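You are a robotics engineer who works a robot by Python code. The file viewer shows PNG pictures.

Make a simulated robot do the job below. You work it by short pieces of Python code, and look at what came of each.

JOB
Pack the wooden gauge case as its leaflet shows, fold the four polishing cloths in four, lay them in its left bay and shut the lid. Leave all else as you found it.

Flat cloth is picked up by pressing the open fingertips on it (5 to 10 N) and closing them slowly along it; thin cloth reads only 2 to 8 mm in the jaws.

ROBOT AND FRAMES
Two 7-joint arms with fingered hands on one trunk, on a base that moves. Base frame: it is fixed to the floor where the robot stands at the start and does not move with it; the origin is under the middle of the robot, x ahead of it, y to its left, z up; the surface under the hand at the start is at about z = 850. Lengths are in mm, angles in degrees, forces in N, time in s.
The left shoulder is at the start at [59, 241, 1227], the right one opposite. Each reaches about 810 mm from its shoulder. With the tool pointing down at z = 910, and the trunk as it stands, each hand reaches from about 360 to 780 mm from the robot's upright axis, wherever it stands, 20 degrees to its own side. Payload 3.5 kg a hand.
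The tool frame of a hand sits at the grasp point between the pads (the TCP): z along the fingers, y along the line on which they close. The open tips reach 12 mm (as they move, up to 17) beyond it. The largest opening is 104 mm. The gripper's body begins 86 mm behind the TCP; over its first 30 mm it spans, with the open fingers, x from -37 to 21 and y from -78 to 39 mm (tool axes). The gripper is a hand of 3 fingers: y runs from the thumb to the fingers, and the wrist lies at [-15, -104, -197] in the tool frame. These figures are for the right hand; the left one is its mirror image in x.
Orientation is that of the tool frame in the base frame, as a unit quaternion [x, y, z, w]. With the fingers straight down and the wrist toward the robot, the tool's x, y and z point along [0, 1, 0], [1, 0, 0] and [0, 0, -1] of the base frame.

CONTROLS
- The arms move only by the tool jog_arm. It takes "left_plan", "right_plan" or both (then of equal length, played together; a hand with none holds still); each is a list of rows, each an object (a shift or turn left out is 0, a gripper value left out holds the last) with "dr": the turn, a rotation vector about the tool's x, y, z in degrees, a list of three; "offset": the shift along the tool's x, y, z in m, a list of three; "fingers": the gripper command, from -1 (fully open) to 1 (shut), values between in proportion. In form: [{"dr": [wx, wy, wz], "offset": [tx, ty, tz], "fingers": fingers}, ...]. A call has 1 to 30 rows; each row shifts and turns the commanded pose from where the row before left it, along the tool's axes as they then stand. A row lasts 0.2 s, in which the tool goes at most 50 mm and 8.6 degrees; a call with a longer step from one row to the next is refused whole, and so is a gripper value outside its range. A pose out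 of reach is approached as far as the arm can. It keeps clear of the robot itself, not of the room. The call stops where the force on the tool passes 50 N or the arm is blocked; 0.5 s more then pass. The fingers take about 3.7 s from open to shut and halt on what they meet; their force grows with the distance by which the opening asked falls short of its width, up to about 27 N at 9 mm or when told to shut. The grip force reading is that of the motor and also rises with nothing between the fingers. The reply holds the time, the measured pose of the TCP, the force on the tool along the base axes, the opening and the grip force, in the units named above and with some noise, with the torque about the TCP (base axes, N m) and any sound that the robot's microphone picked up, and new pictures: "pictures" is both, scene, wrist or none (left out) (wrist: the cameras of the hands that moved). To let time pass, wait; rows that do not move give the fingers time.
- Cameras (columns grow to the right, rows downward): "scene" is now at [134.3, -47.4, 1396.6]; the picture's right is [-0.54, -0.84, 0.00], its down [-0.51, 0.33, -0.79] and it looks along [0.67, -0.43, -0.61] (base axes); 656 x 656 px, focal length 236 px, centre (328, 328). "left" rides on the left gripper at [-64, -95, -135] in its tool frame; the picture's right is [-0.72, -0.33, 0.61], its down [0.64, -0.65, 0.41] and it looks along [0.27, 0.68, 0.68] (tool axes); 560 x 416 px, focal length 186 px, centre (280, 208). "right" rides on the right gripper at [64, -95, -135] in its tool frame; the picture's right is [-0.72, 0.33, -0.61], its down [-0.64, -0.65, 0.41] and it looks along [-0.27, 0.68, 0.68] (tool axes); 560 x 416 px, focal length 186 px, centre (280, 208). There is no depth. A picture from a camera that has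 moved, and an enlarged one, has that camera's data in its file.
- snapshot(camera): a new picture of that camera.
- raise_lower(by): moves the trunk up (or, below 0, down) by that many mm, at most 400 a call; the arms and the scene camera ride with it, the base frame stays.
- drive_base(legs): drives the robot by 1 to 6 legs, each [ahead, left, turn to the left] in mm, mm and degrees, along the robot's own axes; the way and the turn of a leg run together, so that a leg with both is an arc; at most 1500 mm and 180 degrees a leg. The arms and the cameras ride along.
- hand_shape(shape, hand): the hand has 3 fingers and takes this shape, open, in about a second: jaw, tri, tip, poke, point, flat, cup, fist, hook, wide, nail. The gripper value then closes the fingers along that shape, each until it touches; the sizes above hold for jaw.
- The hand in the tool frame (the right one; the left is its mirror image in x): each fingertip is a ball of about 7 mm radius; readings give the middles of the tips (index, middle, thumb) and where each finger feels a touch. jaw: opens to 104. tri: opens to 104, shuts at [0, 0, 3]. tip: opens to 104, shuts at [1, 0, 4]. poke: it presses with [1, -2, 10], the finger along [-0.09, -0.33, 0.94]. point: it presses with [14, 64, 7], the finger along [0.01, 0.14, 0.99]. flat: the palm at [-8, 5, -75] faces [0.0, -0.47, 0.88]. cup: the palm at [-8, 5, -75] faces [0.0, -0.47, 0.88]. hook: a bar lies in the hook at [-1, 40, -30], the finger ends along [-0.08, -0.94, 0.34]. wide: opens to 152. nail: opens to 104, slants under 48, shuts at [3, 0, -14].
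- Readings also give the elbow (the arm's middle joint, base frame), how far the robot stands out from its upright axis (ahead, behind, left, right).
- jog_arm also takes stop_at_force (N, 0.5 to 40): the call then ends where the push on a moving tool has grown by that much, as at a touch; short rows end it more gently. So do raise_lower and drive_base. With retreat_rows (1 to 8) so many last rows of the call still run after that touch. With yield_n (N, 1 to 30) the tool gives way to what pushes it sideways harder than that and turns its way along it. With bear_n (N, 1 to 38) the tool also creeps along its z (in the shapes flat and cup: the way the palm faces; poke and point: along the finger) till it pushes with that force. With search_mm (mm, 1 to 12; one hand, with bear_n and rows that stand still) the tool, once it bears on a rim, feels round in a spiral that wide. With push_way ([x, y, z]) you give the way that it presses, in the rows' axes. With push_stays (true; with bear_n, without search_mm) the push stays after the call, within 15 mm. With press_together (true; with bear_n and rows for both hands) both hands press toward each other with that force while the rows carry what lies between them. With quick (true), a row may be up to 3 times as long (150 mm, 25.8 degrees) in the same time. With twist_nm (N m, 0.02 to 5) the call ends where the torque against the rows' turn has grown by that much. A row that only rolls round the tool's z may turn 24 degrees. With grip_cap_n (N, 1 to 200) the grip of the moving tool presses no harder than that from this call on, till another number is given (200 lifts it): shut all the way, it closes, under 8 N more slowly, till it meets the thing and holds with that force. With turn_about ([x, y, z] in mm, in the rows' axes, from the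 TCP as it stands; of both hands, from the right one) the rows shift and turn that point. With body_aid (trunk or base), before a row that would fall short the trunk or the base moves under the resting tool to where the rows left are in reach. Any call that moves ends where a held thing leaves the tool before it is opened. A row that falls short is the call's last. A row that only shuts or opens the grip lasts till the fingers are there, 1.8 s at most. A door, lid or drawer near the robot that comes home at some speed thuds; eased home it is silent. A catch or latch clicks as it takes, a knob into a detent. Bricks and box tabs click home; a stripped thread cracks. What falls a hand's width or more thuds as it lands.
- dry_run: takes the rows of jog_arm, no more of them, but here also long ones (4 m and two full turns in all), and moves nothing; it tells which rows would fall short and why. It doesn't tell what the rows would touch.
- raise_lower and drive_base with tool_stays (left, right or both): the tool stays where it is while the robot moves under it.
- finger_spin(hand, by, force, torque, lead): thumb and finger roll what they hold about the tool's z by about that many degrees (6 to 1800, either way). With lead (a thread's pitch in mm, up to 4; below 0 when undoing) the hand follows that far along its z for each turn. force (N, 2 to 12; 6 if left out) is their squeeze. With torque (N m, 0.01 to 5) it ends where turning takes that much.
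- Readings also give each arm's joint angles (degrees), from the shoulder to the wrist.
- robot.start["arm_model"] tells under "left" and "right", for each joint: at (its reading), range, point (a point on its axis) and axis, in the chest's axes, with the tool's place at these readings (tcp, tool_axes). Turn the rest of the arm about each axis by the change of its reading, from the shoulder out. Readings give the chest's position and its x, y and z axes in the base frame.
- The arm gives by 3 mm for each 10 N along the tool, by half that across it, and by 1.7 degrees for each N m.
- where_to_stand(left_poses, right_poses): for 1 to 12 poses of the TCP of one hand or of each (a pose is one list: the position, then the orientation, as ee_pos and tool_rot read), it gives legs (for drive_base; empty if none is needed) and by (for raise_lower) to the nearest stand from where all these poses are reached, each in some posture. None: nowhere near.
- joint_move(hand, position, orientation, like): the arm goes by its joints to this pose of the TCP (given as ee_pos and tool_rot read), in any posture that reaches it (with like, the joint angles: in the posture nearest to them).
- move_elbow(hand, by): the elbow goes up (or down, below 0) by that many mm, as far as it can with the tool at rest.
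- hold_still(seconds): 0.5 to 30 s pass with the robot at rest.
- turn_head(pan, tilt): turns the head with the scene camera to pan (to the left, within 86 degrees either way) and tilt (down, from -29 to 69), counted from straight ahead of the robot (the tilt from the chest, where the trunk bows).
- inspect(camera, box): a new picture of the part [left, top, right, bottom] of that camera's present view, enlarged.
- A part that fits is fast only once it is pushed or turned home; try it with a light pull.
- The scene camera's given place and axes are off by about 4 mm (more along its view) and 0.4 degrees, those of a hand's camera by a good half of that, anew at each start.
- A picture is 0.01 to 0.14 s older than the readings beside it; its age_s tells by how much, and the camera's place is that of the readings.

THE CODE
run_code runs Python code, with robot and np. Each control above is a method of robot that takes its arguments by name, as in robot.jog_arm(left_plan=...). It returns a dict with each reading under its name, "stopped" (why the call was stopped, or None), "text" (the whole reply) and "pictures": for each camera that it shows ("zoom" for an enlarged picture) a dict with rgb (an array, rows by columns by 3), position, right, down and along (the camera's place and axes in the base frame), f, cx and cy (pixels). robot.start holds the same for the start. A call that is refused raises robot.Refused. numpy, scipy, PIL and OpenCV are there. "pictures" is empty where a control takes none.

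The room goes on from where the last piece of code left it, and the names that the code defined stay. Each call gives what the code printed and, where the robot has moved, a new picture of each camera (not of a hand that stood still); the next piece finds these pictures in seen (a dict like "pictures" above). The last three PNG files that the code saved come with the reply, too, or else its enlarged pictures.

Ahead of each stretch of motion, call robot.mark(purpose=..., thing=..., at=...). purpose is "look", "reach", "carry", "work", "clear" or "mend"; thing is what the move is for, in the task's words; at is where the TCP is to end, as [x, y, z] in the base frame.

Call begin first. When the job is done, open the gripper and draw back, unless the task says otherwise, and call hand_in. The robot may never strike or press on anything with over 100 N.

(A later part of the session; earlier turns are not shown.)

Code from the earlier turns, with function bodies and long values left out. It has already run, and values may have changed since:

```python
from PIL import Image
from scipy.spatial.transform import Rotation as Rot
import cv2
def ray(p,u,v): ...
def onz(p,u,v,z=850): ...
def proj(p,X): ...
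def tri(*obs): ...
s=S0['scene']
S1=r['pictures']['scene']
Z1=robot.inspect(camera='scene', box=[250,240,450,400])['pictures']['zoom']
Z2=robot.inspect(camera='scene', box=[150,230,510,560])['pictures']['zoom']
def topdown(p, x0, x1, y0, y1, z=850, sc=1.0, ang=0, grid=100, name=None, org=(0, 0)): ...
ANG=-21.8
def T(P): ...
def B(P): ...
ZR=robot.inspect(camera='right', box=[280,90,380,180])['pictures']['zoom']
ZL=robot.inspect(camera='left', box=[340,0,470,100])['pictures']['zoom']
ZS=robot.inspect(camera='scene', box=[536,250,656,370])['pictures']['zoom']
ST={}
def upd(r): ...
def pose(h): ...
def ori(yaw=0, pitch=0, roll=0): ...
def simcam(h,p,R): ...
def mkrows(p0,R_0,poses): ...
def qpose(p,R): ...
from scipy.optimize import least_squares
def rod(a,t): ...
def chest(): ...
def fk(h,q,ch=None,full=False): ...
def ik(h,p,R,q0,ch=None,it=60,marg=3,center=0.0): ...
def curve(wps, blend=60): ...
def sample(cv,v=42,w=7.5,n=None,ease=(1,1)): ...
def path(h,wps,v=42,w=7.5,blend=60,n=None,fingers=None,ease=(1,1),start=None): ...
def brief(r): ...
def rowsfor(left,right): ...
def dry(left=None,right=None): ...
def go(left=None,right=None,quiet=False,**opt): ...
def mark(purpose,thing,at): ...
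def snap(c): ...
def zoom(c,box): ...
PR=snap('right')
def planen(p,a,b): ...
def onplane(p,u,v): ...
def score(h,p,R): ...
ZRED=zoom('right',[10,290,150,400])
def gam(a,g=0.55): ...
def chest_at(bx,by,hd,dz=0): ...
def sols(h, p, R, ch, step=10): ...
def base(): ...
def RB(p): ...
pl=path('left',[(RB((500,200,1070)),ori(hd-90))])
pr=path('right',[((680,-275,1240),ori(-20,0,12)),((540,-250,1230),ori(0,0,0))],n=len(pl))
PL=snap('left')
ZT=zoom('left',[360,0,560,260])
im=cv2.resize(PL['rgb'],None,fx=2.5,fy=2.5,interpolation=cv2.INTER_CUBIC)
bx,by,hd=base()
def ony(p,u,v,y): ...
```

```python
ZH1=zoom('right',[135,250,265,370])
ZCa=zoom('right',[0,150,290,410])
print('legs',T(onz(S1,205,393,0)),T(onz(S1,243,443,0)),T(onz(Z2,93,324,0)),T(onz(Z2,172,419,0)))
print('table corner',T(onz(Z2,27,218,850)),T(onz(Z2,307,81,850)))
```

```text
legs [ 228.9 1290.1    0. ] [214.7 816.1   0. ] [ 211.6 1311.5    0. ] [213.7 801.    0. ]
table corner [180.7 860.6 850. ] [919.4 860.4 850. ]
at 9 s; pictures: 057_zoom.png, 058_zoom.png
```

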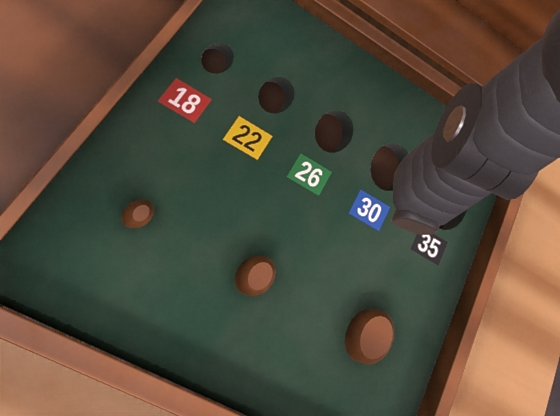

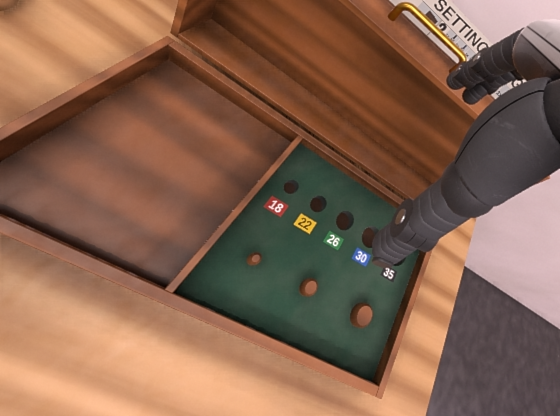

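```python
def legto(x,y,hd_,frm=None):
    bx,by,hd=frm or base();d=Rot.from_euler('z',-hd,degrees=True).as_matrix()@[x-bx,y-by,0]
    return [float(d[0]),float(d[1]),float(hd_-hd)]
def drive(*stands,**kw):
    legs=[];cur=base()
    for st in stands: legs.append(legto(*st,frm=cur));cur=st
    r=upd(robot.drive_base(legs=legs,**kw));brief(r);print('base',np.array(base()));return r
for hd_ in(21.7,28):
  for by in(520,560,600):
    ch=chest_at(-4,by,hd_)
    a=sols('right',(798,383,917),ori(0),ch);a=[x for x in a if x[1][5]<0]
    b=sols('left',(514,646,917),ori(-45),ch);b=[x for x in b if x[1][5]<0]
    print(hd_,by,[np.round(max(z,key=lambda x:x[0])[1]).tolist() if z else None for z in(a,b)])
mark('reach','blue and green plug gauges',(798,383,1000))
r=drive((-4,560,21.7))
```

```text
21.7 520 [[76.0, 35.0, -66.0, 42.0, 51.0, -53.0, 33.0], [81.0, 10.0, -89.0, 74.0, 78.0, -47.0, -3.0]]
21.7 560 [[64.0, 32.0, -29.0, 43.0, 30.0, -60.0, 18.0], [82.0, 5.0, -90.0, 72.0, 75.0, -47.0, 2.0]]
21.7 600 [[73.0, 43.0, -62.0, 43.0, 56.0, -51.0, 23.0], [82.0, -1.0, -91.0, 69.0, 73.0, -47.0, 6.0]]
28 520 [[62.0, 45.0, -44.0, 55.0, 40.0, -60.0, 33.0], [81.0, -1.0, -88.0, 63.0, 82.0, -48.0, -12.0]]
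28 560 [[82.0, 55.0, -89.0, 56.0, 65.0, -46.0, 41.0], [81.0, -6.0, -89.0, 61.0, 80.0, -48.0, -7.0]]
28 600 [[67.0, 56.0, -60.0, 54.0, 57.0, -51.0, 29.0], [81.0, -11.0, -90.0, 58.0, 78.0, -47.0, -4.0]]
t=12.2 stopped=None
L p=[ 394.2  927.4 1070.2] ori=[-68.8   0.2   0. ] F=[ 0.7  0.6 -0.1] w=103.7 gf=0.1 jaw q=[88, 48, -70, 88, 113, -80, -51]
R p=[ 543.1  309.6 1228.9] ori=[-0.9  0.5 -0.1] F=[0.2 0.3 0.1] w=103.7 gf=0.0 jaw q=[12, 106, 25, 116, -92, 86, -128]
base [  4.9 560.7  21.3]
at 12 s; pictures: scene, right, left
```

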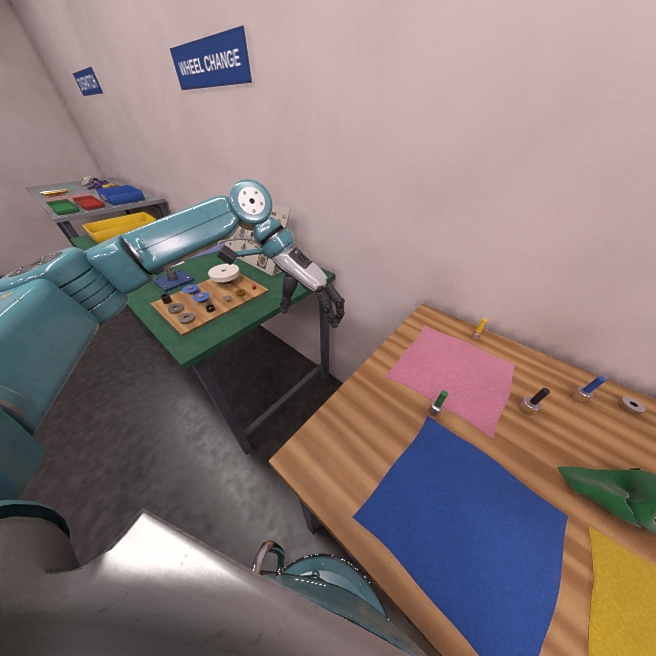

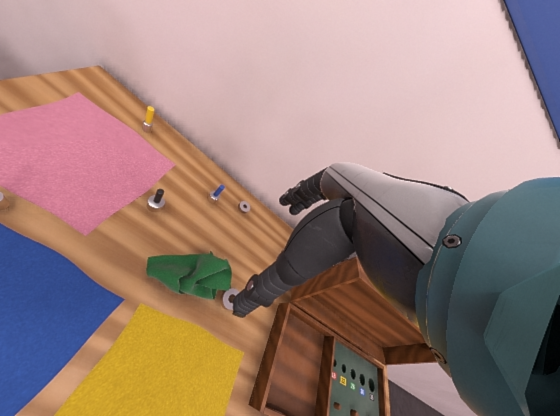

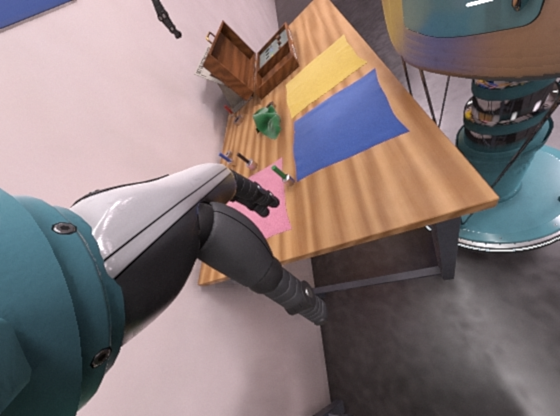

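```python
r=upd(robot.turn_head(pan=-30,tilt=38));S2=r['pictures']['scene']
PL2=snap('left');PR3=snap('right')
def zat(cam,pic,P,half=30):
    uv=proj(pic,B(P));a=(560/416 if cam!='scene' else 1);W,H=(656,656) if cam=='scene' else (560,416)
    x0=int(np.clip(uv[0]-half*a,0,W-2*half*a));y0=int(np.clip(uv[1]-half,0,H-2*half))
    return zoom(cam,[x0,y0,x0+2*half*a,y0+2*half])
def sheet(pics,name,cols=3,marks=None,sc=1.0):
    ims=[]
    for i,p in enumerate(pics):
        im=np.zeros((656,656,3),np.uint8) if any(q['rgb'].shape[0]>416 for q in pics) else np.zeros((416,560,3),np.uint8)
        a=p['rgb'].copy()
        if marks and marks[i] is not None:
            for uv in np.atleast_2d(proj(p,B(marks[i]))):
                cv2.drawMarker(a,tuple(int(round(x)) for x in uv),(0,255,255),cv2.MARKER_CROSS,9,1)
        im[:a.shape[0],:a.shape[1]]=a;ims.append(im)
    while len(ims)%cols: ims.append(ims[0]*0)
    im=np.vstack([np.hstack(ims[i:i+cols]) for i in range(0,len(ims),cols)])
    Image.fromarray(im).save(name)
PLUG=dict(yellow=(850,653),green=(514,646),black=(671,475),blue=(798,383),red=(848,-32))
ZP={k:zat('scene',S2,(*v,890),54) for k,v in PLUG.items()}
sheet([ZP[k] for k in('green','blue')],'a.png',2,[[(*PLUG[k],850),(*PLUG[k],932)] for k in('green','blue')])
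sheet([ZP[k] for k in('black','yellow')],'b.png',2,[[(*PLUG[k],850),(*PLUG[k],932)] for k in('black','yellow')])
ZLr=zat('left',PL2,(848,-32,890),34);ZRr=zat('right',PR3,(848,-32,890),34)
sheet([ZP['red'],ZLr,ZRr],'c.png',3)
```

```text
at 14 s; pictures: scene, a.png, b.png, c.png
```

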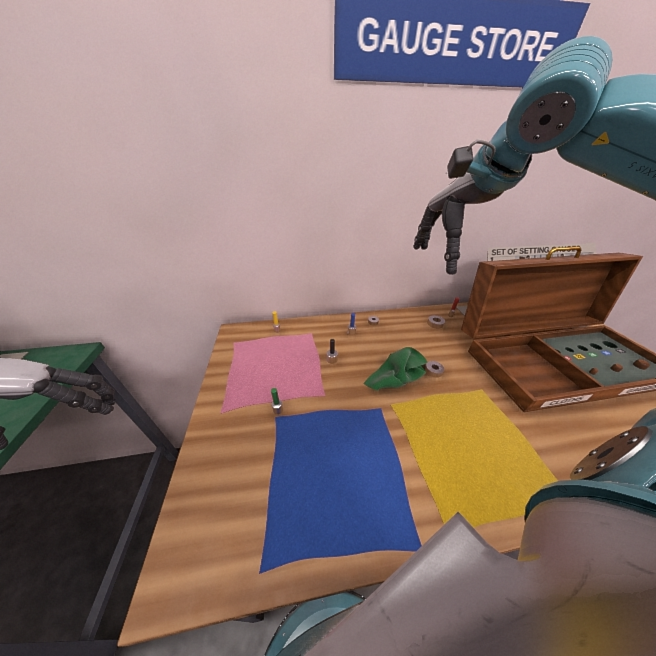

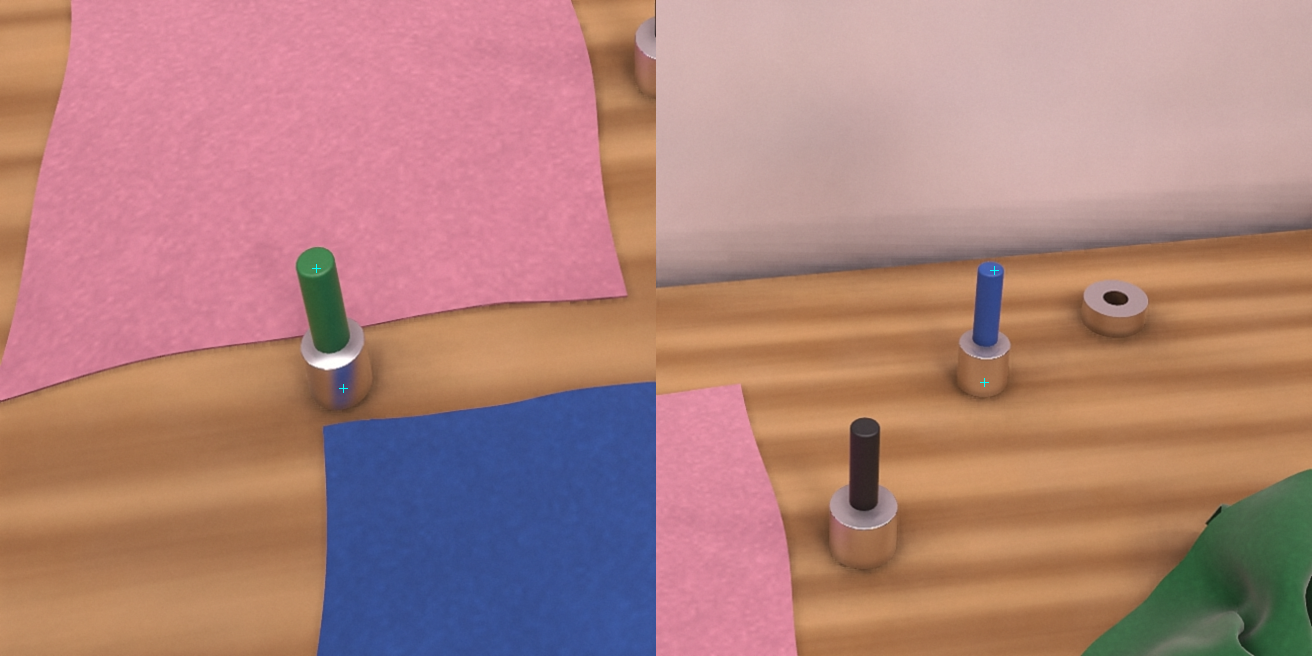

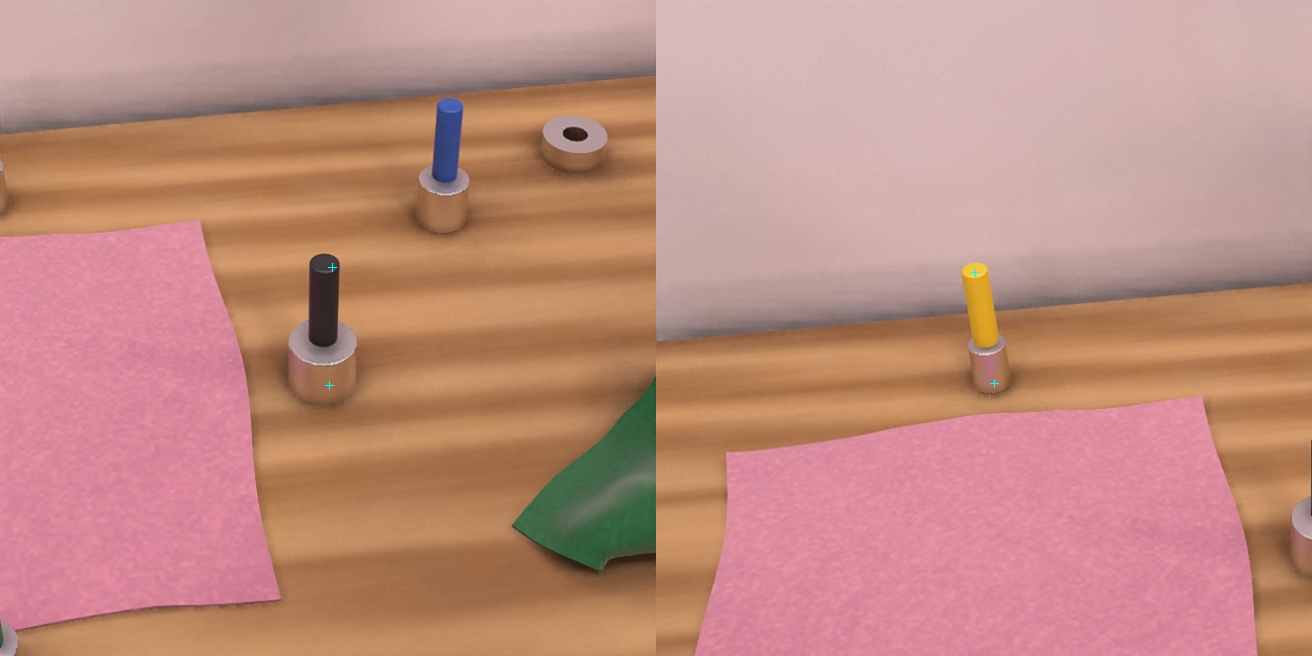

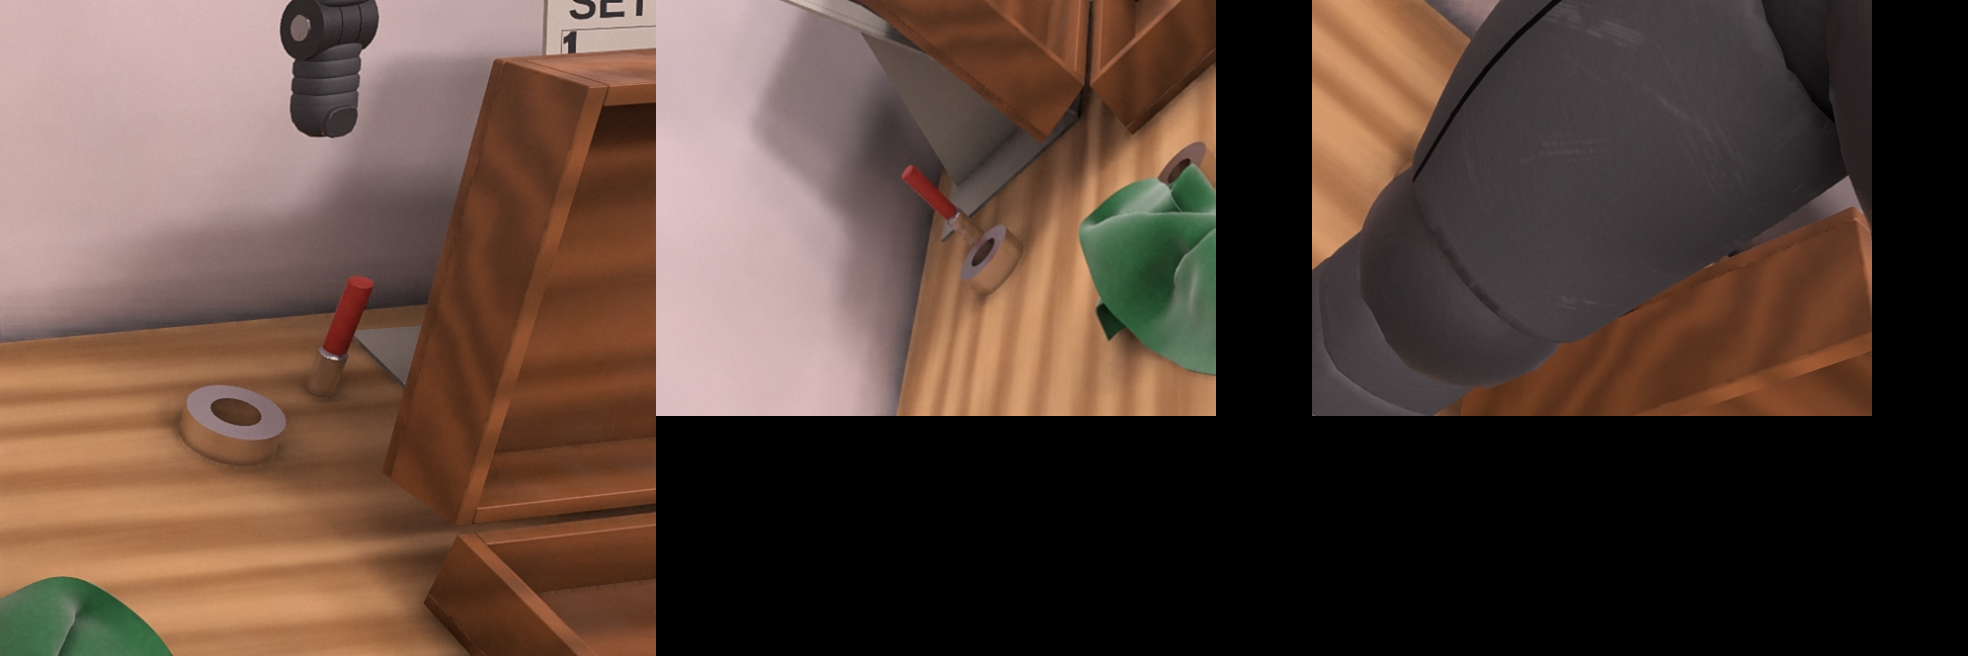

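```python
ZLg=zat('left',PL2,(514,646,890),34);ZRb=zat('right',PR3,(798,383,890),34);ZRk=zat('right',PR3,(671,475,890),34);ZRy=zat('right',PR3,(850,653,890),34)
sheet([ZLg,ZRb,ZRk,ZRy],'a.png',2,[[(*PLUG[k],850),(*PLUG[k],935)] for k in('green','blue','black','yellow')])
for k,a,b in[('green',(316,260),(104,247)),('blue',(334,269),(465,230)),('black',(324,263),(325,245)),('yellow',(319,270),(302,137))]:
    X,e=tri((ZP[k],*a),(Z1,*b));print(k,T(X),e)
X,e=tri((ZP['red'],361,283),(ZLr,252,172),(ZRED,361,134));print('red',T(X),e)
X,e=tri((ZP['red'],236,412),(ZLr,328,252),(ZRED,145,308));print('big ring',T(X),e)
X,e=tri((ZP['red'],497,60),(ZS,53,205));print('lid back top',T(X),e)
X,e=tri((ZP['red'],587,88),(ZS,48,245),(ZL,75,315));print('lid front top',T(X),e)
X,e=tri((ZP['red'],384,470),(ZLr,389,139));print('lid back bottom',T(X),e)
X,e=tri((ZP['red'],456,522),(ZLr,429,80));print('lid front bottom',T(X),e)
```

```text
green [515.8 645.9 934.3] [0.3, 0.3]
blue [799.  384.8 931.5] [0.4, 0.4]
black [673.9 478.3 932.6] [0.2, 0.2]
yellow [849.4 652.8 932.6] [0.9, 0.9]
red [844.6 -34.6 930.6] [1.2, 2.2, 3.4]
big ring [804.8  52.5 868.6] [1.1, 2.7, 3.7]
lid back top [ 747.6   21.7 1118.7] [0.2, 0.2]
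lid front top [ 690.9   21.1 1127.9] [0.4, 1.2, 1.5]
lid back bottom [704.5  24.6 893.6] [1.9, 1.9]
lid front bottom [646.3  25.2 905. ] [1.2, 1.2]
at 14 s; pictures: a.png
```

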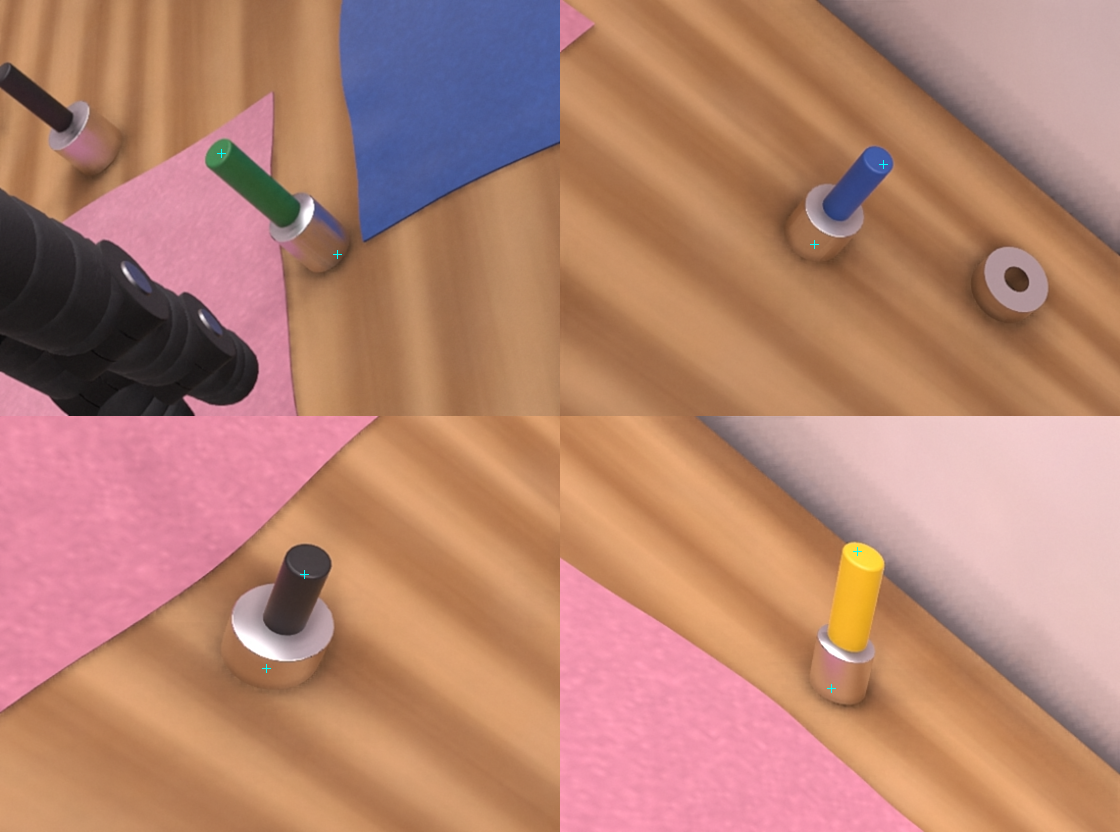

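```python
OBS=[]  # (name,cam,pic,u,v,sigma px)
def ob(n,cam,p,u,v,sg=1.5): OBS.append((n,cam,{k:p[k] for k in p if k!='rgb'},u,v,sg))
for n,l in dict(green=[('scene',ZP['green'],316,260),('scene',Z1,104,247),('left',ZLg,219,154)],
 blue=[('scene',ZP['blue'],334,269),('scene',Z1,465,230),('right',ZRb,318,159),('scene',ZP['black'],450,105)],
 black=[('scene',ZP['black'],324,263),('scene',Z1,325,245),('right',ZRk,308,144),('left',ZLg,7,73)],
 yellow=[('scene',ZP['yellow'],319,270),('scene',Z1,302,137),('right',ZRy,303,140)],
 red=[('scene',ZP['red'],361,283),('left',ZLr,252,172),('right',ZRED,361,134)],
 ringS=[('scene',ZP['blue'],459,298),('scene',Z1,556,296),('right',ZRb,456,279)],
 ringB=[('scene',ZP['red'],236,412),('left',ZLr,328,252),('right',ZRED,147,308),('scene',Z2,612,243)],
 c1=[('scene',ZP['green'],324,426),('scene',Z1,97,316),('left',ZLg,364,241)],
 c2=[('scene',ZP['green'],626,296),('scene',Z1,211,348),('left',ZLg,273,93),('scene',ZP['black'],280,600)],
 c3=[('scene',ZP['black'],200,221),('scene',Z1,359,238),('right',ZRb,34,24),('scene',ZP['yellow'],546,397)],
 leafTL=[('right',ZR,224,85),('scene',ZS,445,201),('right',PR,4,225)],
 lidF=[('scene',ZP['red'],587,88),('scene',ZS,48,245),('left',ZL,75,315)]).items():
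    for x in l: ob(n,*x)
CORR={c:np.zeros(6) for c in('scene','left','right')}
def fix(cam,p,c=None):
    c=CORR[cam] if c is None else c
    A=np.array([p['right'],p['down'],p['along']],float).T;U,_,V=np.linalg.svd(A);A=U@V
    A2=A@Rot.from_rotvec(np.radians(c[3:])).as_matrix()
    q=dict(p);q.update(position=np.array(p['position'])+A@c[:3],right=A2[:,0],down=A2[:,1],along=A2[:,2]);return q
PRI=[]  # (name,axis,value,sigma) in table frame
def ba(verbose=True):
    names=sorted(set(o[0] for o in OBS));X0=[]
    for n in names:
        l=[(o[2],o[3],o[4]) for o in OBS if o[0]==n];X0.append(T(tri(*l)[0]))
    cams=['scene','left','right'];sg={'scene':[3,3,5,.3,.3,.3],'left':[1.7,1.7,2.7,.17,.17,.17],'right':[1.7,1.7,2.7,.17,.17,.17]}
    def f(x):
        C={c:x[6*i:6*i+6] for i,c in enumerate(cams)};X=x[18:].reshape(-1,3);r=[]
        for n,cam,p,u,v,s_ in OBS:
            P=B(X[names.index(n)]);w=np.linalg.norm(P-np.array(p['position']))
            r+=list((proj(fix(cam,p,C[cam]),P)-[u,v])/np.hypot(s_,0.7*p['f']/w))
        for c in cams:r+=list(C[c]/sg[c])
        for n,a,val,s_ in PRI:r.append((X[names.index(n)][a]-val)/s_)
        return np.array(r)
    so=least_squares(f,np.r_[np.zeros(18),np.ravel(X0)],loss='soft_l1',f_scale=1.5)
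    for i,c in enumerate(cams):CORR[c]=so.x[6*i:6*i+6]
    X=so.x[18:].reshape(-1,3);r=so.fun[:2*len(OBS)].reshape(-1,2)
    if verbose:
        for c in cams:print(c,np.round(CORR[c],2).tolist())
        for i,n in enumerate(names):print(n,X[i],[round(float(np.hypot(*r[j])),1) for j,o in enumerate(OBS) if o[0]==n])
    return dict(zip(names,X))
PT=ba()
hov=np.array([775,385,1030.])
so=[x for x in sols('right',hov,ori(0),chest()) if x[1][5]<0];so.sort(key=lambda x:-x[0]);qg=so[0][1];print(qg,so[0][2])
q0=np.array(ST['right_joint angles'])
for t in np.linspace(0,1,11):
    P,R,pts,_=fk('right',q0+(qg-q0)*t,full=True);print(round(t,1),P,'elbow',pts[3],'tips',P+R@[0,70,10],'cam',P+R@[64,-95,-135])
```

```text
scene [1.68, 1.09, 7.9, 0.11, 0.15, -0.04]
left [-1.38, 0.14, 0.18, 0.01, -0.02, 0.01]
right [1.13, 2.8, -1.4, -0.15, 0.08, -0.07]
black [674.5 474.7 932.1] [0.4, 0.5, 0.4, 1.7]
blue [797.1 382.1 932.9] [0.2, 0.3, 0.1, 0.2]
c1 [499.3 648.  851.4] [0.6, 0.8, 0.5]
c2 [543.7 516.3 851.2] [0.3, 0.4, 0.8, 0.5]
c3 [815.9 524.5 851.5] [0.1, 0.6, 0.2, 0.1]
green [519.1 641.3 932.8] [0.3, 0.4, 0.3]
leafTL [ 860.7  -91.2 1114.2] [0.2, 0.1, 0.1]
lidF [ 690.6   22.6 1127.2] [0.1, 0.5, 0.4]
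red [842.9 -34.5 931.1] [0.4, 0.4, 0.1]
ringB [803.3  51.8 869.1] [0.1, 0.1, 0.1, 0.7]
ringS [848.2 285.  865.6] [0.5, 0.5, 0.5]
yellow [848.3 647.1 933.1] [0.3, 0.3, 0.1]
[ 94.7  50.9 -86.8  63.7  65.7 -61.3  39.9] [ 423.9  237.5 1222.7]
0.0 [ 542.8  310.7 1228.9] elbow [ 268.   100.  1321.2] tips [ 612.8  309.7 1219.4] cam [ 447.8  376.3 1363.1]
0.1 [ 551.5  370.  1233.2] elbow [ 267.1   90.6 1291.1] tips [ 618.7  366.9 1211.4] cam [ 484.5  353.9 1396.3]
0.2 [ 575.1  407.3 1278.2] elbow [ 272.6   87.7 1261.2] tips [ 635.   410.6 1240.7] cam [ 533.5  304.2 1416.1]
0.3 [ 620.1  404.2 1333.1] elbow [ 284.    91.1 1233.5] tips [ 667.9  424.9 1285.3] cam [ 588.6  242.8 1398.8]
0.4 [ 683.1  367.7 1361.7] elbow [ 300.6  100.6 1210.2] tips [ 717.3  411.3 1317.7] cam [ 637.9  197.8 1340. ]
0.5 [ 751.9  323.1 1343.7] elbow [ 321.1  115.5 1192.8] tips [ 776.8  384.4 1318.7] cam [ 670.1  191.1 1258.7]
0.6 [ 809.7  295.9 1282.8] elbow [ 343.9  135.1 1182.8] tips [ 835.1  361.9 1283. ] cam [ 680.9  224.5 1184.4]
0.7 [ 842.1  296.9 1199.6] elbow [ 367.3  158.1 1180.8] tips [ 878.6  354.5 1218.8] cam [ 676.2  283.2 1138.9]
0.8 [ 843.3  320.8 1118.9] elbow [ 389.5  183.7 1187. ] tips [ 896.6  361.7 1142. ] cam [ 668.2  348.1 1127.3]
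0.9 [ 817.5  354.2 1059.3] elbow [ 408.9  210.5 1201.3] tips [ 884.7  375.1 1070.7] cam [ 668.1  405.9 1140.7]
1.0 [ 775.  385. 1030.] elbow [ 423.9  237.5 1222.7] tips [ 846.   385.  1020.4] cam [ 679.7  450.2 1165.7]
at 14 s; pictures: none, as the robot has not moved
```

```python
def jmove(h,p,R,like=None):
    q=qpose(p,R);kw=dict(hand=h,position=q[:3],orientation=q[3:])
    if like is not None: kw['like']=[float(x) for x in like]
    r=upd(robot.joint_move(**kw));brief(r);return r
def fw(w): return float(np.clip(1-w/52.,-1,1))
hov=np.array([690,385,1060.])
qg,e1,e2=ik('right',hov,ori(0),[80,55,-80,80,60,-65,40]);print(qg,e1)
mx=max((lambda P,R:(P+R@[0,70,10])[0])(*fk('right',q0+(qg-q0)*t)) for t in np.linspace(0,1,21));print('max tip x',mx)
assert mx<850
mark('reach','blue plug gauge',(797,382,912))
r=jmove('right',hov,ori(0),qg)
pr=path('right',[((790,383,1010),ori(0)),((797,384.5,975),ori(0))],blend=30)
pl=path('left',[((505,670,1020),ori(-45)),((517.3,639.5,975),ori(-45))],blend=40)
N=max(len(pl),len(pr))
pr=path('right',[((790,383,1010),ori(0)),((797,384.5,975),ori(0))],blend=30,n=N,fingers=fw(56))
pl=path('left',[((505,670,1020),ori(-45)),((517.3,639.5,975),ori(-45))],blend=40,n=N,fingers=fw(56))
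if dry(left=pl,right=pr):
    mark('reach','blue and green plug gauges',(797,382,912));r=go(left=pl,right=pr)
    print(r['right_fingertips'],r['left_fingertips'])
```

```text
[ 89.2  64.1 -74.6  93.6  58.9 -75.3  51.8] 0.00339607516400057
max tip x 826.182276961845
t=17.7 stopped=None
L p=[ 394.2  928.4 1070.1] ori=[-68.8   0.2   0. ] F=[-0.1  0.9  0. ] w=103.7 gf=0.0 jaw q=[88, 48, -70, 88, 113, -80, -51]
R p=[ 689.7  385.5 1060. ] ori=[-0.4  0.1  0.1] F=[0.3 0.1 0.4] w=103.7 gf=0.0 jaw q=[86, 64, -71, 94, 58, -77, 51]
10 rows: every row is in reach
t=20.2 stopped=None
L p=[517.3 638.8 974.9] ori=[-45.    0.1  -0. ] F=[-0.1  0.8  1. ] w=55.5 gf=0.0 jaw q=[86, 5, -86, 76, 76, -53, 6]
R p=[796.8 385.3 974.9] ori=[ 0.4 -0.3  0.1] F=[-0.2  0.1  0.6] w=55.5 gf=0.0 jaw q=[82, 44, -71, 51, 58, -58, 32]
left joints allow a turn about the tool's z of: [50.0, -100.0]
right joints allow a turn about the tool's z of: [50.0, -30.0]
[[6.2, 34.7, 3.8], [-10.6, 35.3, 3.2], [0.7, -36.1, 3.1]] [[-6.3, 34.3, 4.2], [11.1, 34.8, 3.4], [0.3, -36.1, 3.0]]
at 20 s; pictures: scene, right, left
```

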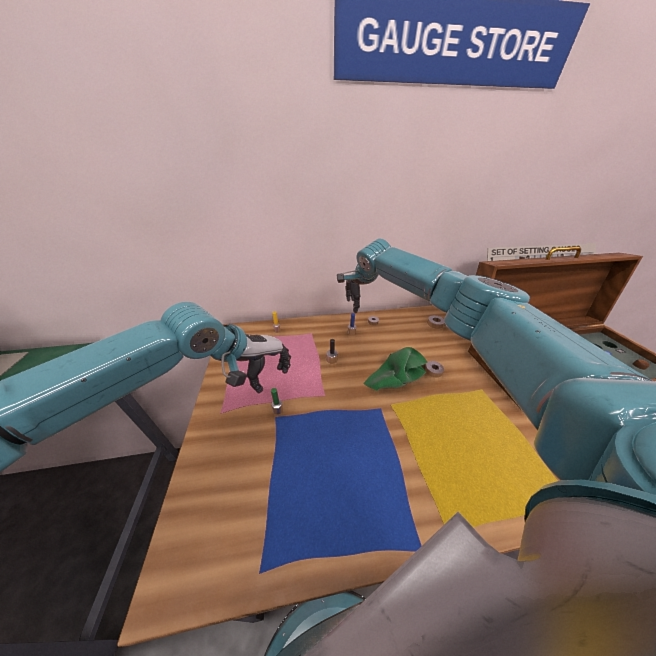

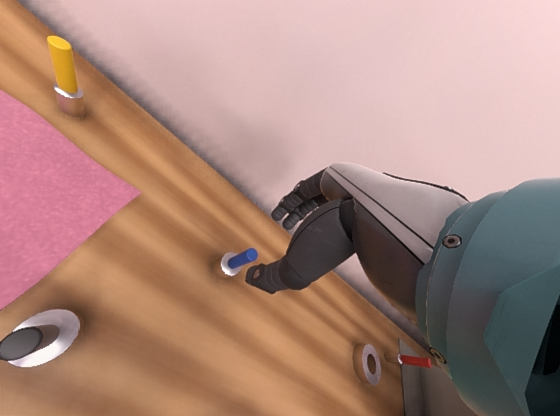

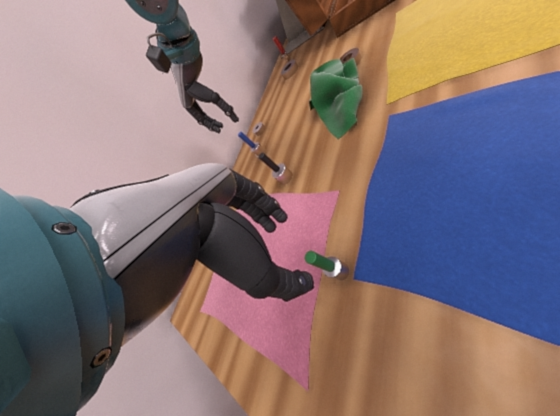

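```python
A=zoom('right',[205,200,325,290]);Bq=zoom('left',[245,200,365,290]);Cq=zoom('left',[180,70,320,190]);D=zoom('right',[10,25,130,125])
def tips(h): 
    p,R=pose(h);return p+np.array(ST[h+'_fingertips'])@R.T
sheet([fix('right',A),fix('left',Bq),fix('left',Cq),fix('right',D)],'a.png',2,[np.vstack([PT['blue'],[*PT['blue'][:2],850],tips('right')]),np.vstack([PT['green'],[*PT['green'][:2],850],tips('left')]),np.vstack([PT['blue'],PT['black'],tips('right')]),PT['yellow']])
```

```text
at 20 s; pictures: a.png
```

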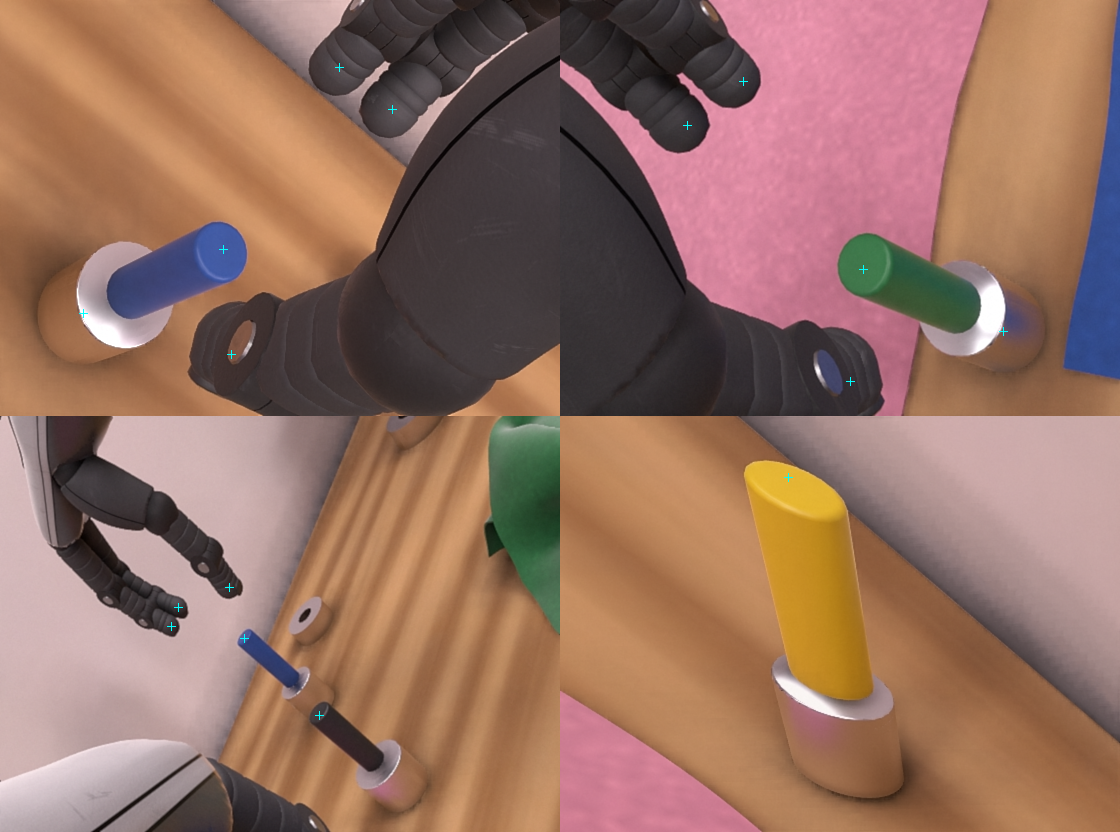

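```python
ob('blue','right',A,221,251);ob('green','left',Bq,304,263);ob('blue','left',Cq,245,221);ob('black','left',Cq,319,296);ob('yellow','right',D,235,74);ob('ringS','left',Cq,306,199)
def known(n,P,sg,*obs):
    for o in obs: ob(n,*o)
    for a in range(3):PRI.append((n,a,P[a],sg))
_tri=tri
def ba(verbose=True):
    names=sorted(set(o[0] for o in OBS));X0=[]
    for n in names:
        l=[(o[2],o[3],o[4]) for o in OBS if o[0]==n];pr=[x for x in PRI if x[0]==n]
        if len(pr)==3:X0.append([x[2] for x in pr])
        elif len(l)==1:X0.append(T(onz(*l[0],pr[0][2])))
        else:X0.append(T(tri(*l)[0]))
    cams=['scene','left','right'];sg={'scene':[3,3,6,.3,.3,.3],'left':[1.7,1.7,3,.17,.17,.17],'right':[1.7,1.7,3,.17,.17,.17]}
    def f(x):
        C={c:x[6*i:6*i+6] for i,c in enumerate(cams)};X=x[18:].reshape(-1,3);r=[]
        for n,cam,p,u,v,s_ in OBS:
            P=B(X[names.index(n)]);w=np.linalg.norm(P-np.array(p['position']))
            r+=list((proj(fix(cam,p,C[cam]),P)-[u,v])/np.hypot(s_,0.7*p['f']/w))
        for c in cams:r+=list(C[c]/sg[c])
        for n,a,val,s_ in PRI:r.append((X[names.index(n)][a]-val)/s_)
        return np.array(r)
    so=least_squares(f,np.r_[np.zeros(18),np.ravel(X0)],loss='soft_l1',f_scale=1.5)
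    for i,c in enumerate(cams):CORR[c]=so.x[6*i:6*i+6]
    X=so.x[18:].reshape(-1,3);r=so.fun[:2*len(OBS)].reshape(-1,2)
    if verbose:
        for c in cams:print(c,np.round(CORR[c],2).tolist())
        for i,n in enumerate(names):
            if verbose is True or any(n.startswith(v) for v in verbose):print(n,X[i],[round(float(np.hypot(*r[j])),1) for j,o in enumerate(OBS) if o[0]==n])
    return dict(zip(names,X))
tr,tl=tips('right'),tips('left')
known('tri',tr[0],0.8,('right',A,339,65,3),('left',Cq,171,211,2));known('trm',tr[1],0.8,('right',A,390,108,3),('left',Cq,179,193,2))
known('tli',tl[0],0.8,('left',Bq,171,79,3));known('tlm',tl[1],0.8,('left',Bq,120,124,3))
PT=ba()
def gpose(h,xy,z,R):
    off=np.array([-1.5 if h=='right' else 1.5,0,0])
    return np.array([xy[0],xy[1],z])-R@off
gR=gpose('right',PT['blue'],912,ori(0));gL=gpose('left',PT['green'],912,ori(-45));print(gR,gL)
pr=path('right',[(gR,ori(0))],v=25,n=4,fingers=fw(40));pl=path('left',[(gL,ori(-45))],v=25,n=4,fingers=fw(40))
r=go(left=pl,right=pr)
```

```text
scene [2.1, 1.87, 8.71, 0.1, 0.2, -0.09]
left [-0.35, 0.64, 0.01, 0.06, -0.06, 0.02]
right [1.37, 2.42, -1.67, -0.31, 0.12, -0.11]
black [674.1 473.7 931.8] [0.1, 0.4, 0.4, 1.7, 0.7]
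blue [796.8 381.1 932.1] [0.1, 0.2, 0.1, 0.2, 0.5, 0.5]
c1 [499.4 646.9 849.9] [0.6, 0.8, 0.4]
c2 [543.6 515.1 850.1] [0.4, 0.7, 0.7, 0.6]
c3 [815.8 523.4 850.3] [0.2, 0.4, 0.2, 0.0]
green [519.  640.2 931.4] [0.2, 0.6, 0.3, 0.3]
leafTL [ 860.6  -91.7 1113.9] [0.2, 0.2, 0.2]
lidF [ 690.4   22.  1126.7] [0.2, 0.7, 0.7]
red [841.9 -34.8 931.2] [0.5, 0.5, 0.0]
ringB [802.1  51.6 869.3] [0.0, 0.3, 0.1, 0.7]
ringS [846.6 283.9 866.1] [0.4, 0.6, 0.3, 0.4]
tli [537.6 610.2 971.2] [1.3]
tlm [549.9 622.1 971.7] [0.4]
tri [831.6 391.7 970.8] [0.4, 0.8]
trm [832.1 375.  971.1] [0.1, 0.9]
yellow [849.1 646.3 930.8] [0.6, 0.4, 0.6, 0.6]
[796.8 382.6 912. ] [518.  639.1 912. ]
t=21.5 stopped=None
L p=[517.8 639.7 911.7] ori=[-45.1   0.2  -0. ] F=[ 0.1 -0.2  1. ] w=38.4 gf=0.1 jaw q=[80, 4, -89, 72, 72, -48, 3]
R p=[797.5 382.2 911.8] ori=[-0.1  0.2  0. ] F=[-0.2  0.1  0.3] w=39.1 gf=0.1 jaw q=[76, 41, -71, 45, 57, -50, 32]
left joints allow a turn about the tool's z of: [40.0, -100.0]
right joints allow a turn about the tool's z of: [40.0, -20.0]
at 21 s; pictures: scene, right, left
```

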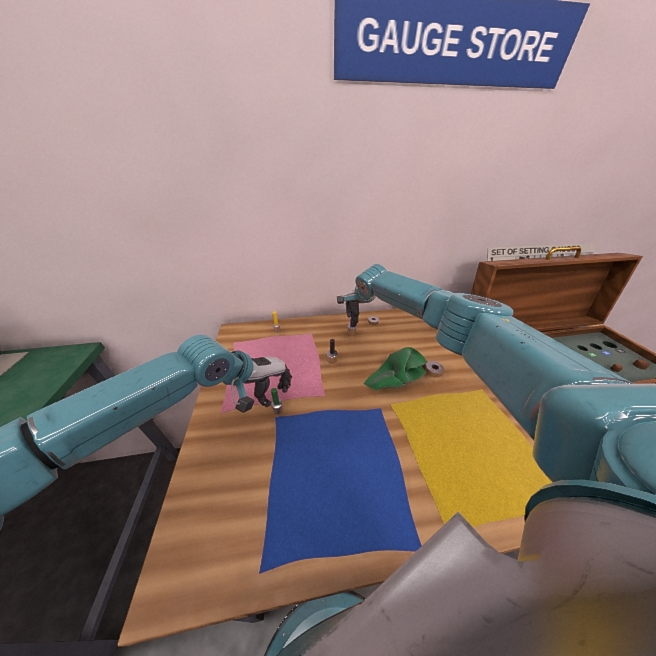

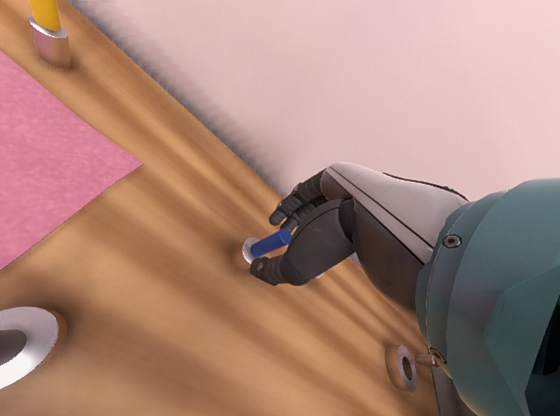

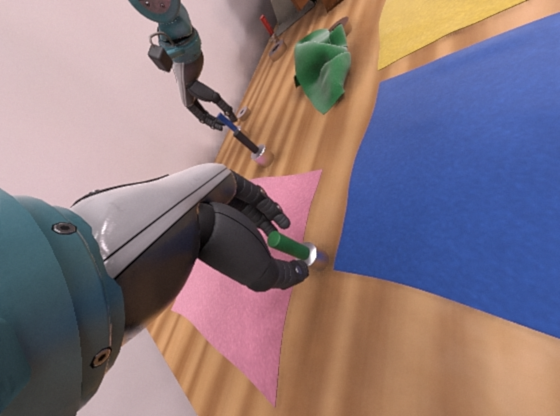

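```python
def grip(left=None,right=None,n=1,**opt):
    kw={}
    if left is not None: kw['left_plan']=[{'fingers':left}]*n
    if right is not None: kw['right_plan']=[{'fingers':right}]*n
    r=upd(robot.jog_arm(**kw,**opt));brief(r);return r
r=grip(left=1,right=1)
print(r['right_fingertips'],r['left_fingertips'])
A=zoom('right',[215,185,335,275]);Bq=zoom('left',[235,195,355,285])
sheet([fix('right',A),fix('left',Bq)],'a.png',2,[np.vstack([PT['blue'],[*PT['blue'][:2],882],tips('right')]),np.vstack([PT['green'],[*PT['green'][:2],882],tips('left')])])
```

```text
t=24.0 stopped=None
L p=[517.8 639.9 912.3] ori=[-45.    0.2  -0. ] F=[ 1.  -0.3  1.9] w=3.8 gf=19.1 jaw q=[80, 4, -89, 72, 72, -48, 3]
R p=[797.2 382.3 911.5] ori=[-0.1  0.2  0. ] F=[-0.3 -0.1  0.3] w=6.8 gf=19.7 jaw q=[76, 41, -71, 45, 57, -50, 32]
left_mean force: [0.18, -0.32, 1.26]
left_touch: [[-3.7, 9.1, 4.4], [5.7, 0.1, 1.7], [-2.4, -5.9, 1.7]]
right_mean force: [-0.19, 0.13, 0.47]
right_touch: [[4.9, 5.6, 4.0], [-6.8, 2.4, 2.6], [0.3, -8.4, 2.6]]
left joints allow a turn about the tool's z of: [40.0, -100.0]
right joints allow a turn about the tool's z of: [40.0, -20.0]
[[6.0, 9.0, 4.3], [-11.4, 5.7, 2.8], [0.4, -12.4, 1.7]] [[-4.9, 11.8, 6.3], [10.5, 1.4, 1.1], [-1.5, -10.5, 2.1]]
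at 24 s; pictures: scene, right, left, a.png
```

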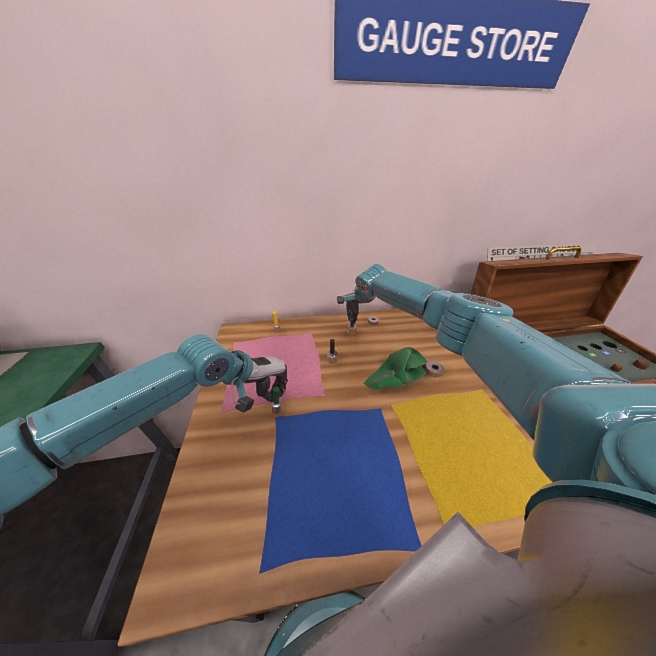

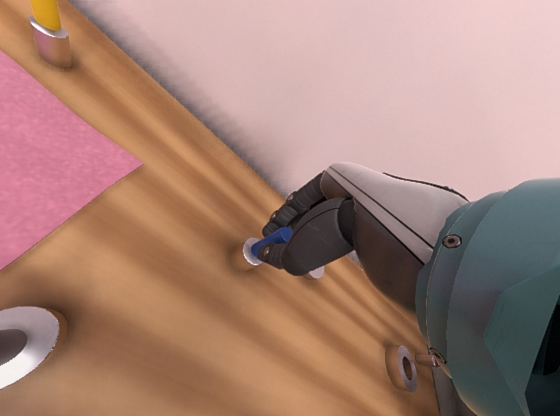

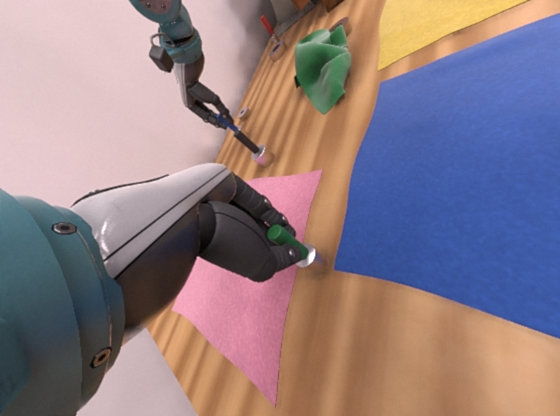

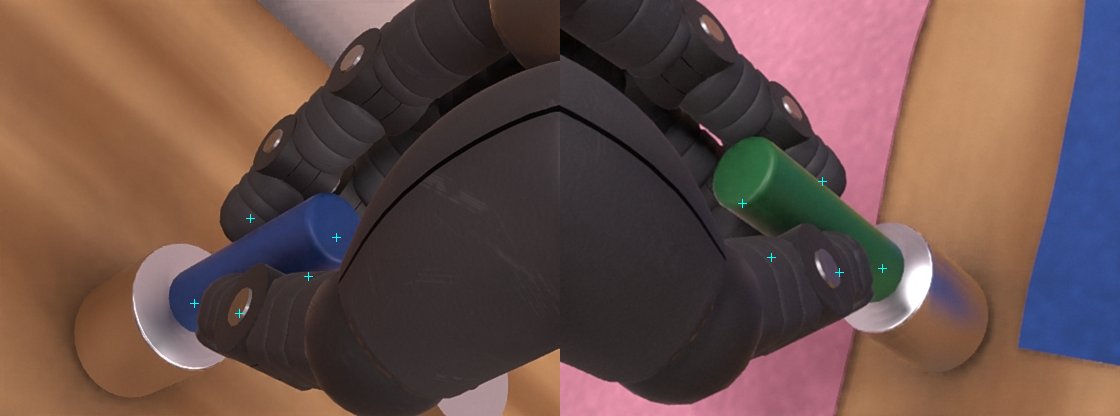

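```python
hd=base()[2]
pR,_=pose('right');pL,_=pose('left')
def mk(n=None):
    return (path('left',[(pL+[0,0,85],None),(RB((535,90,1010)),ori(hd-40))],blend=45,n=n),
            path('right',[(pR+[0,0,105],None),(RB((535,-130,1010)),ori(hd+20))],blend=50,n=n))
pl,pr=mk();pl,pr=mk(max(len(pl),len(pr)))
if dry(left=pl,right=pr):
    mark('carry','blue and green plug gauges',(570,-370,1010));r=go(left=pl,right=pr)
    if not r['stopped']:
        bx,by,_=base();r=drive((bx,by,0),(0,-270,0))
        r=upd(robot.turn_head(pan=-5,tilt=42));S3=r['pictures']['scene']
```

```text
13 rows: every row is in reach
t=27.2 stopped=None
L p=[ 471.3  838.7 1010.4] ori=[-18.9  -0.3   0.4] F=[ 0.2  0.6 -1.3] w=1.9 gf=26.9 jaw q=[89, 37, -84, 101, 68, -59, 28]
R p=[ 549.8  634.4 1008.2] ori=[41.2 -0.1 -0.4] F=[ 0.1 -0.4 -1.4] w=0.0 gf=27.0 jaw q=[82, 42, -76, 108, 55, -72, 48]
left_touch: [[-5.7, 6.5, 5.1], [5.6, 1.9, 1.8], [-0.2, -6.5, 2.2]]
right_touch: [[6.4, 8.9, 5.0], [-7.7, 3.9, 3.5], [-2.2, -1.1, 1.7]]
left joints allow a turn about the tool's z of: [100.0, -160.0]
right joints allow a turn about the tool's z of: [160.0, -130.0]
t=32.9 stopped=None
L p=[ 539.  -170.5 1010.4] ori=[-39.7  -0.2   0.4] F=[ 0.8  0.7 -0.8] w=0.8 gf=27.2 jaw q=[89, 37, -84, 101, 68, -59, 28]
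R p=[ 540.  -389.7 1008.8] ori=[20.3 -0.2 -0.4] F=[ 0.4  0.4 -1.9] w=0.0 gf=26.8 jaw q=[82, 42, -76, 108, 55, -72, 48]
left_touch: [[-5.0, 7.3, 5.4], [6.4, 2.2, 2.9], [-1.6, -5.5, 2.5]]
right_touch: [[5.9, 6.2, 4.6], -, [-7.7, -1.4, 1.8]]
base [   4.9 -260.4    0.5]
at 34 s; pictures: scene, right, left
```

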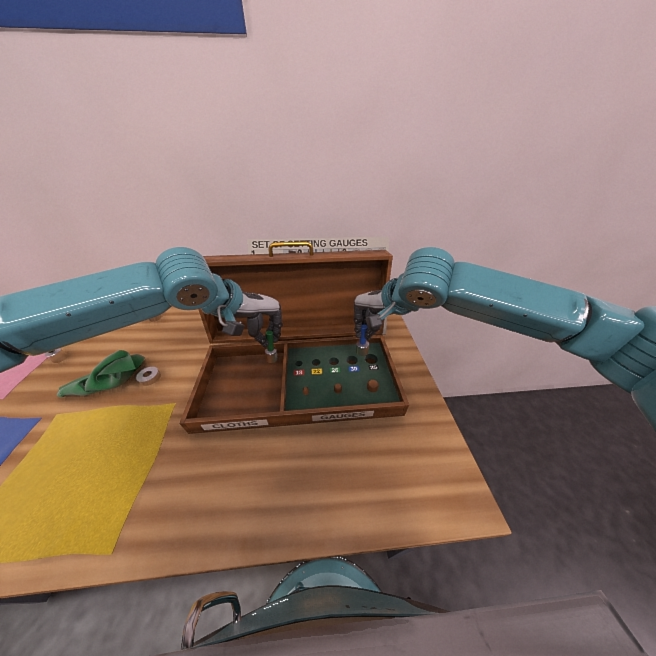

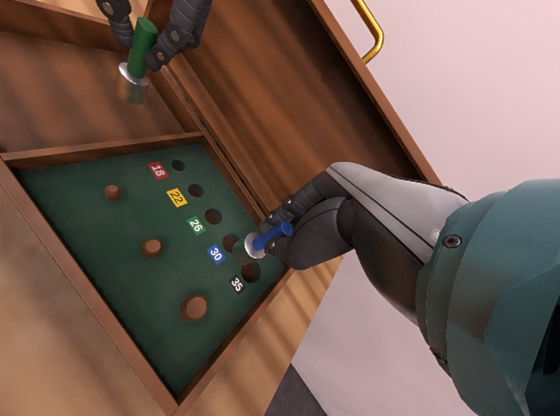

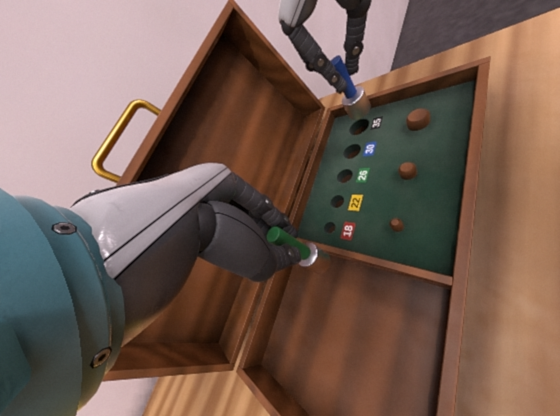

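```python
print(ST['right_fingertips'],ST['left_fingertips'])
A=zoom('right',[215,195,325,277]);Bq=zoom('left',[295,40,405,122]);Cq=zoom('left',[245,205,355,287]);D=zoom('right',[70,10,205,110])
sheet([A,Bq,Cq,D],'a.png',2)
E=zoom('scene',[305,295,415,405]);F=zoom('scene',[225,295,335,405])
sheet([E,F],'b.png',2)
G=zoom('right',[95,150,295,330]);H=zoom('left',[290,95,450,245])
sheet([G,H],'c.png',2)
```

```text
[[10.4, 11.1, 5.9], [-10.5, 2.3, 4.3], [-3.1, -4.5, 0.8]] [[-7.3, 10.4, 5.3], [10.7, 3.4, 2.8], [-0.4, -11.2, 2.4]]
at 34 s; pictures: a.png, b.png, c.png
```

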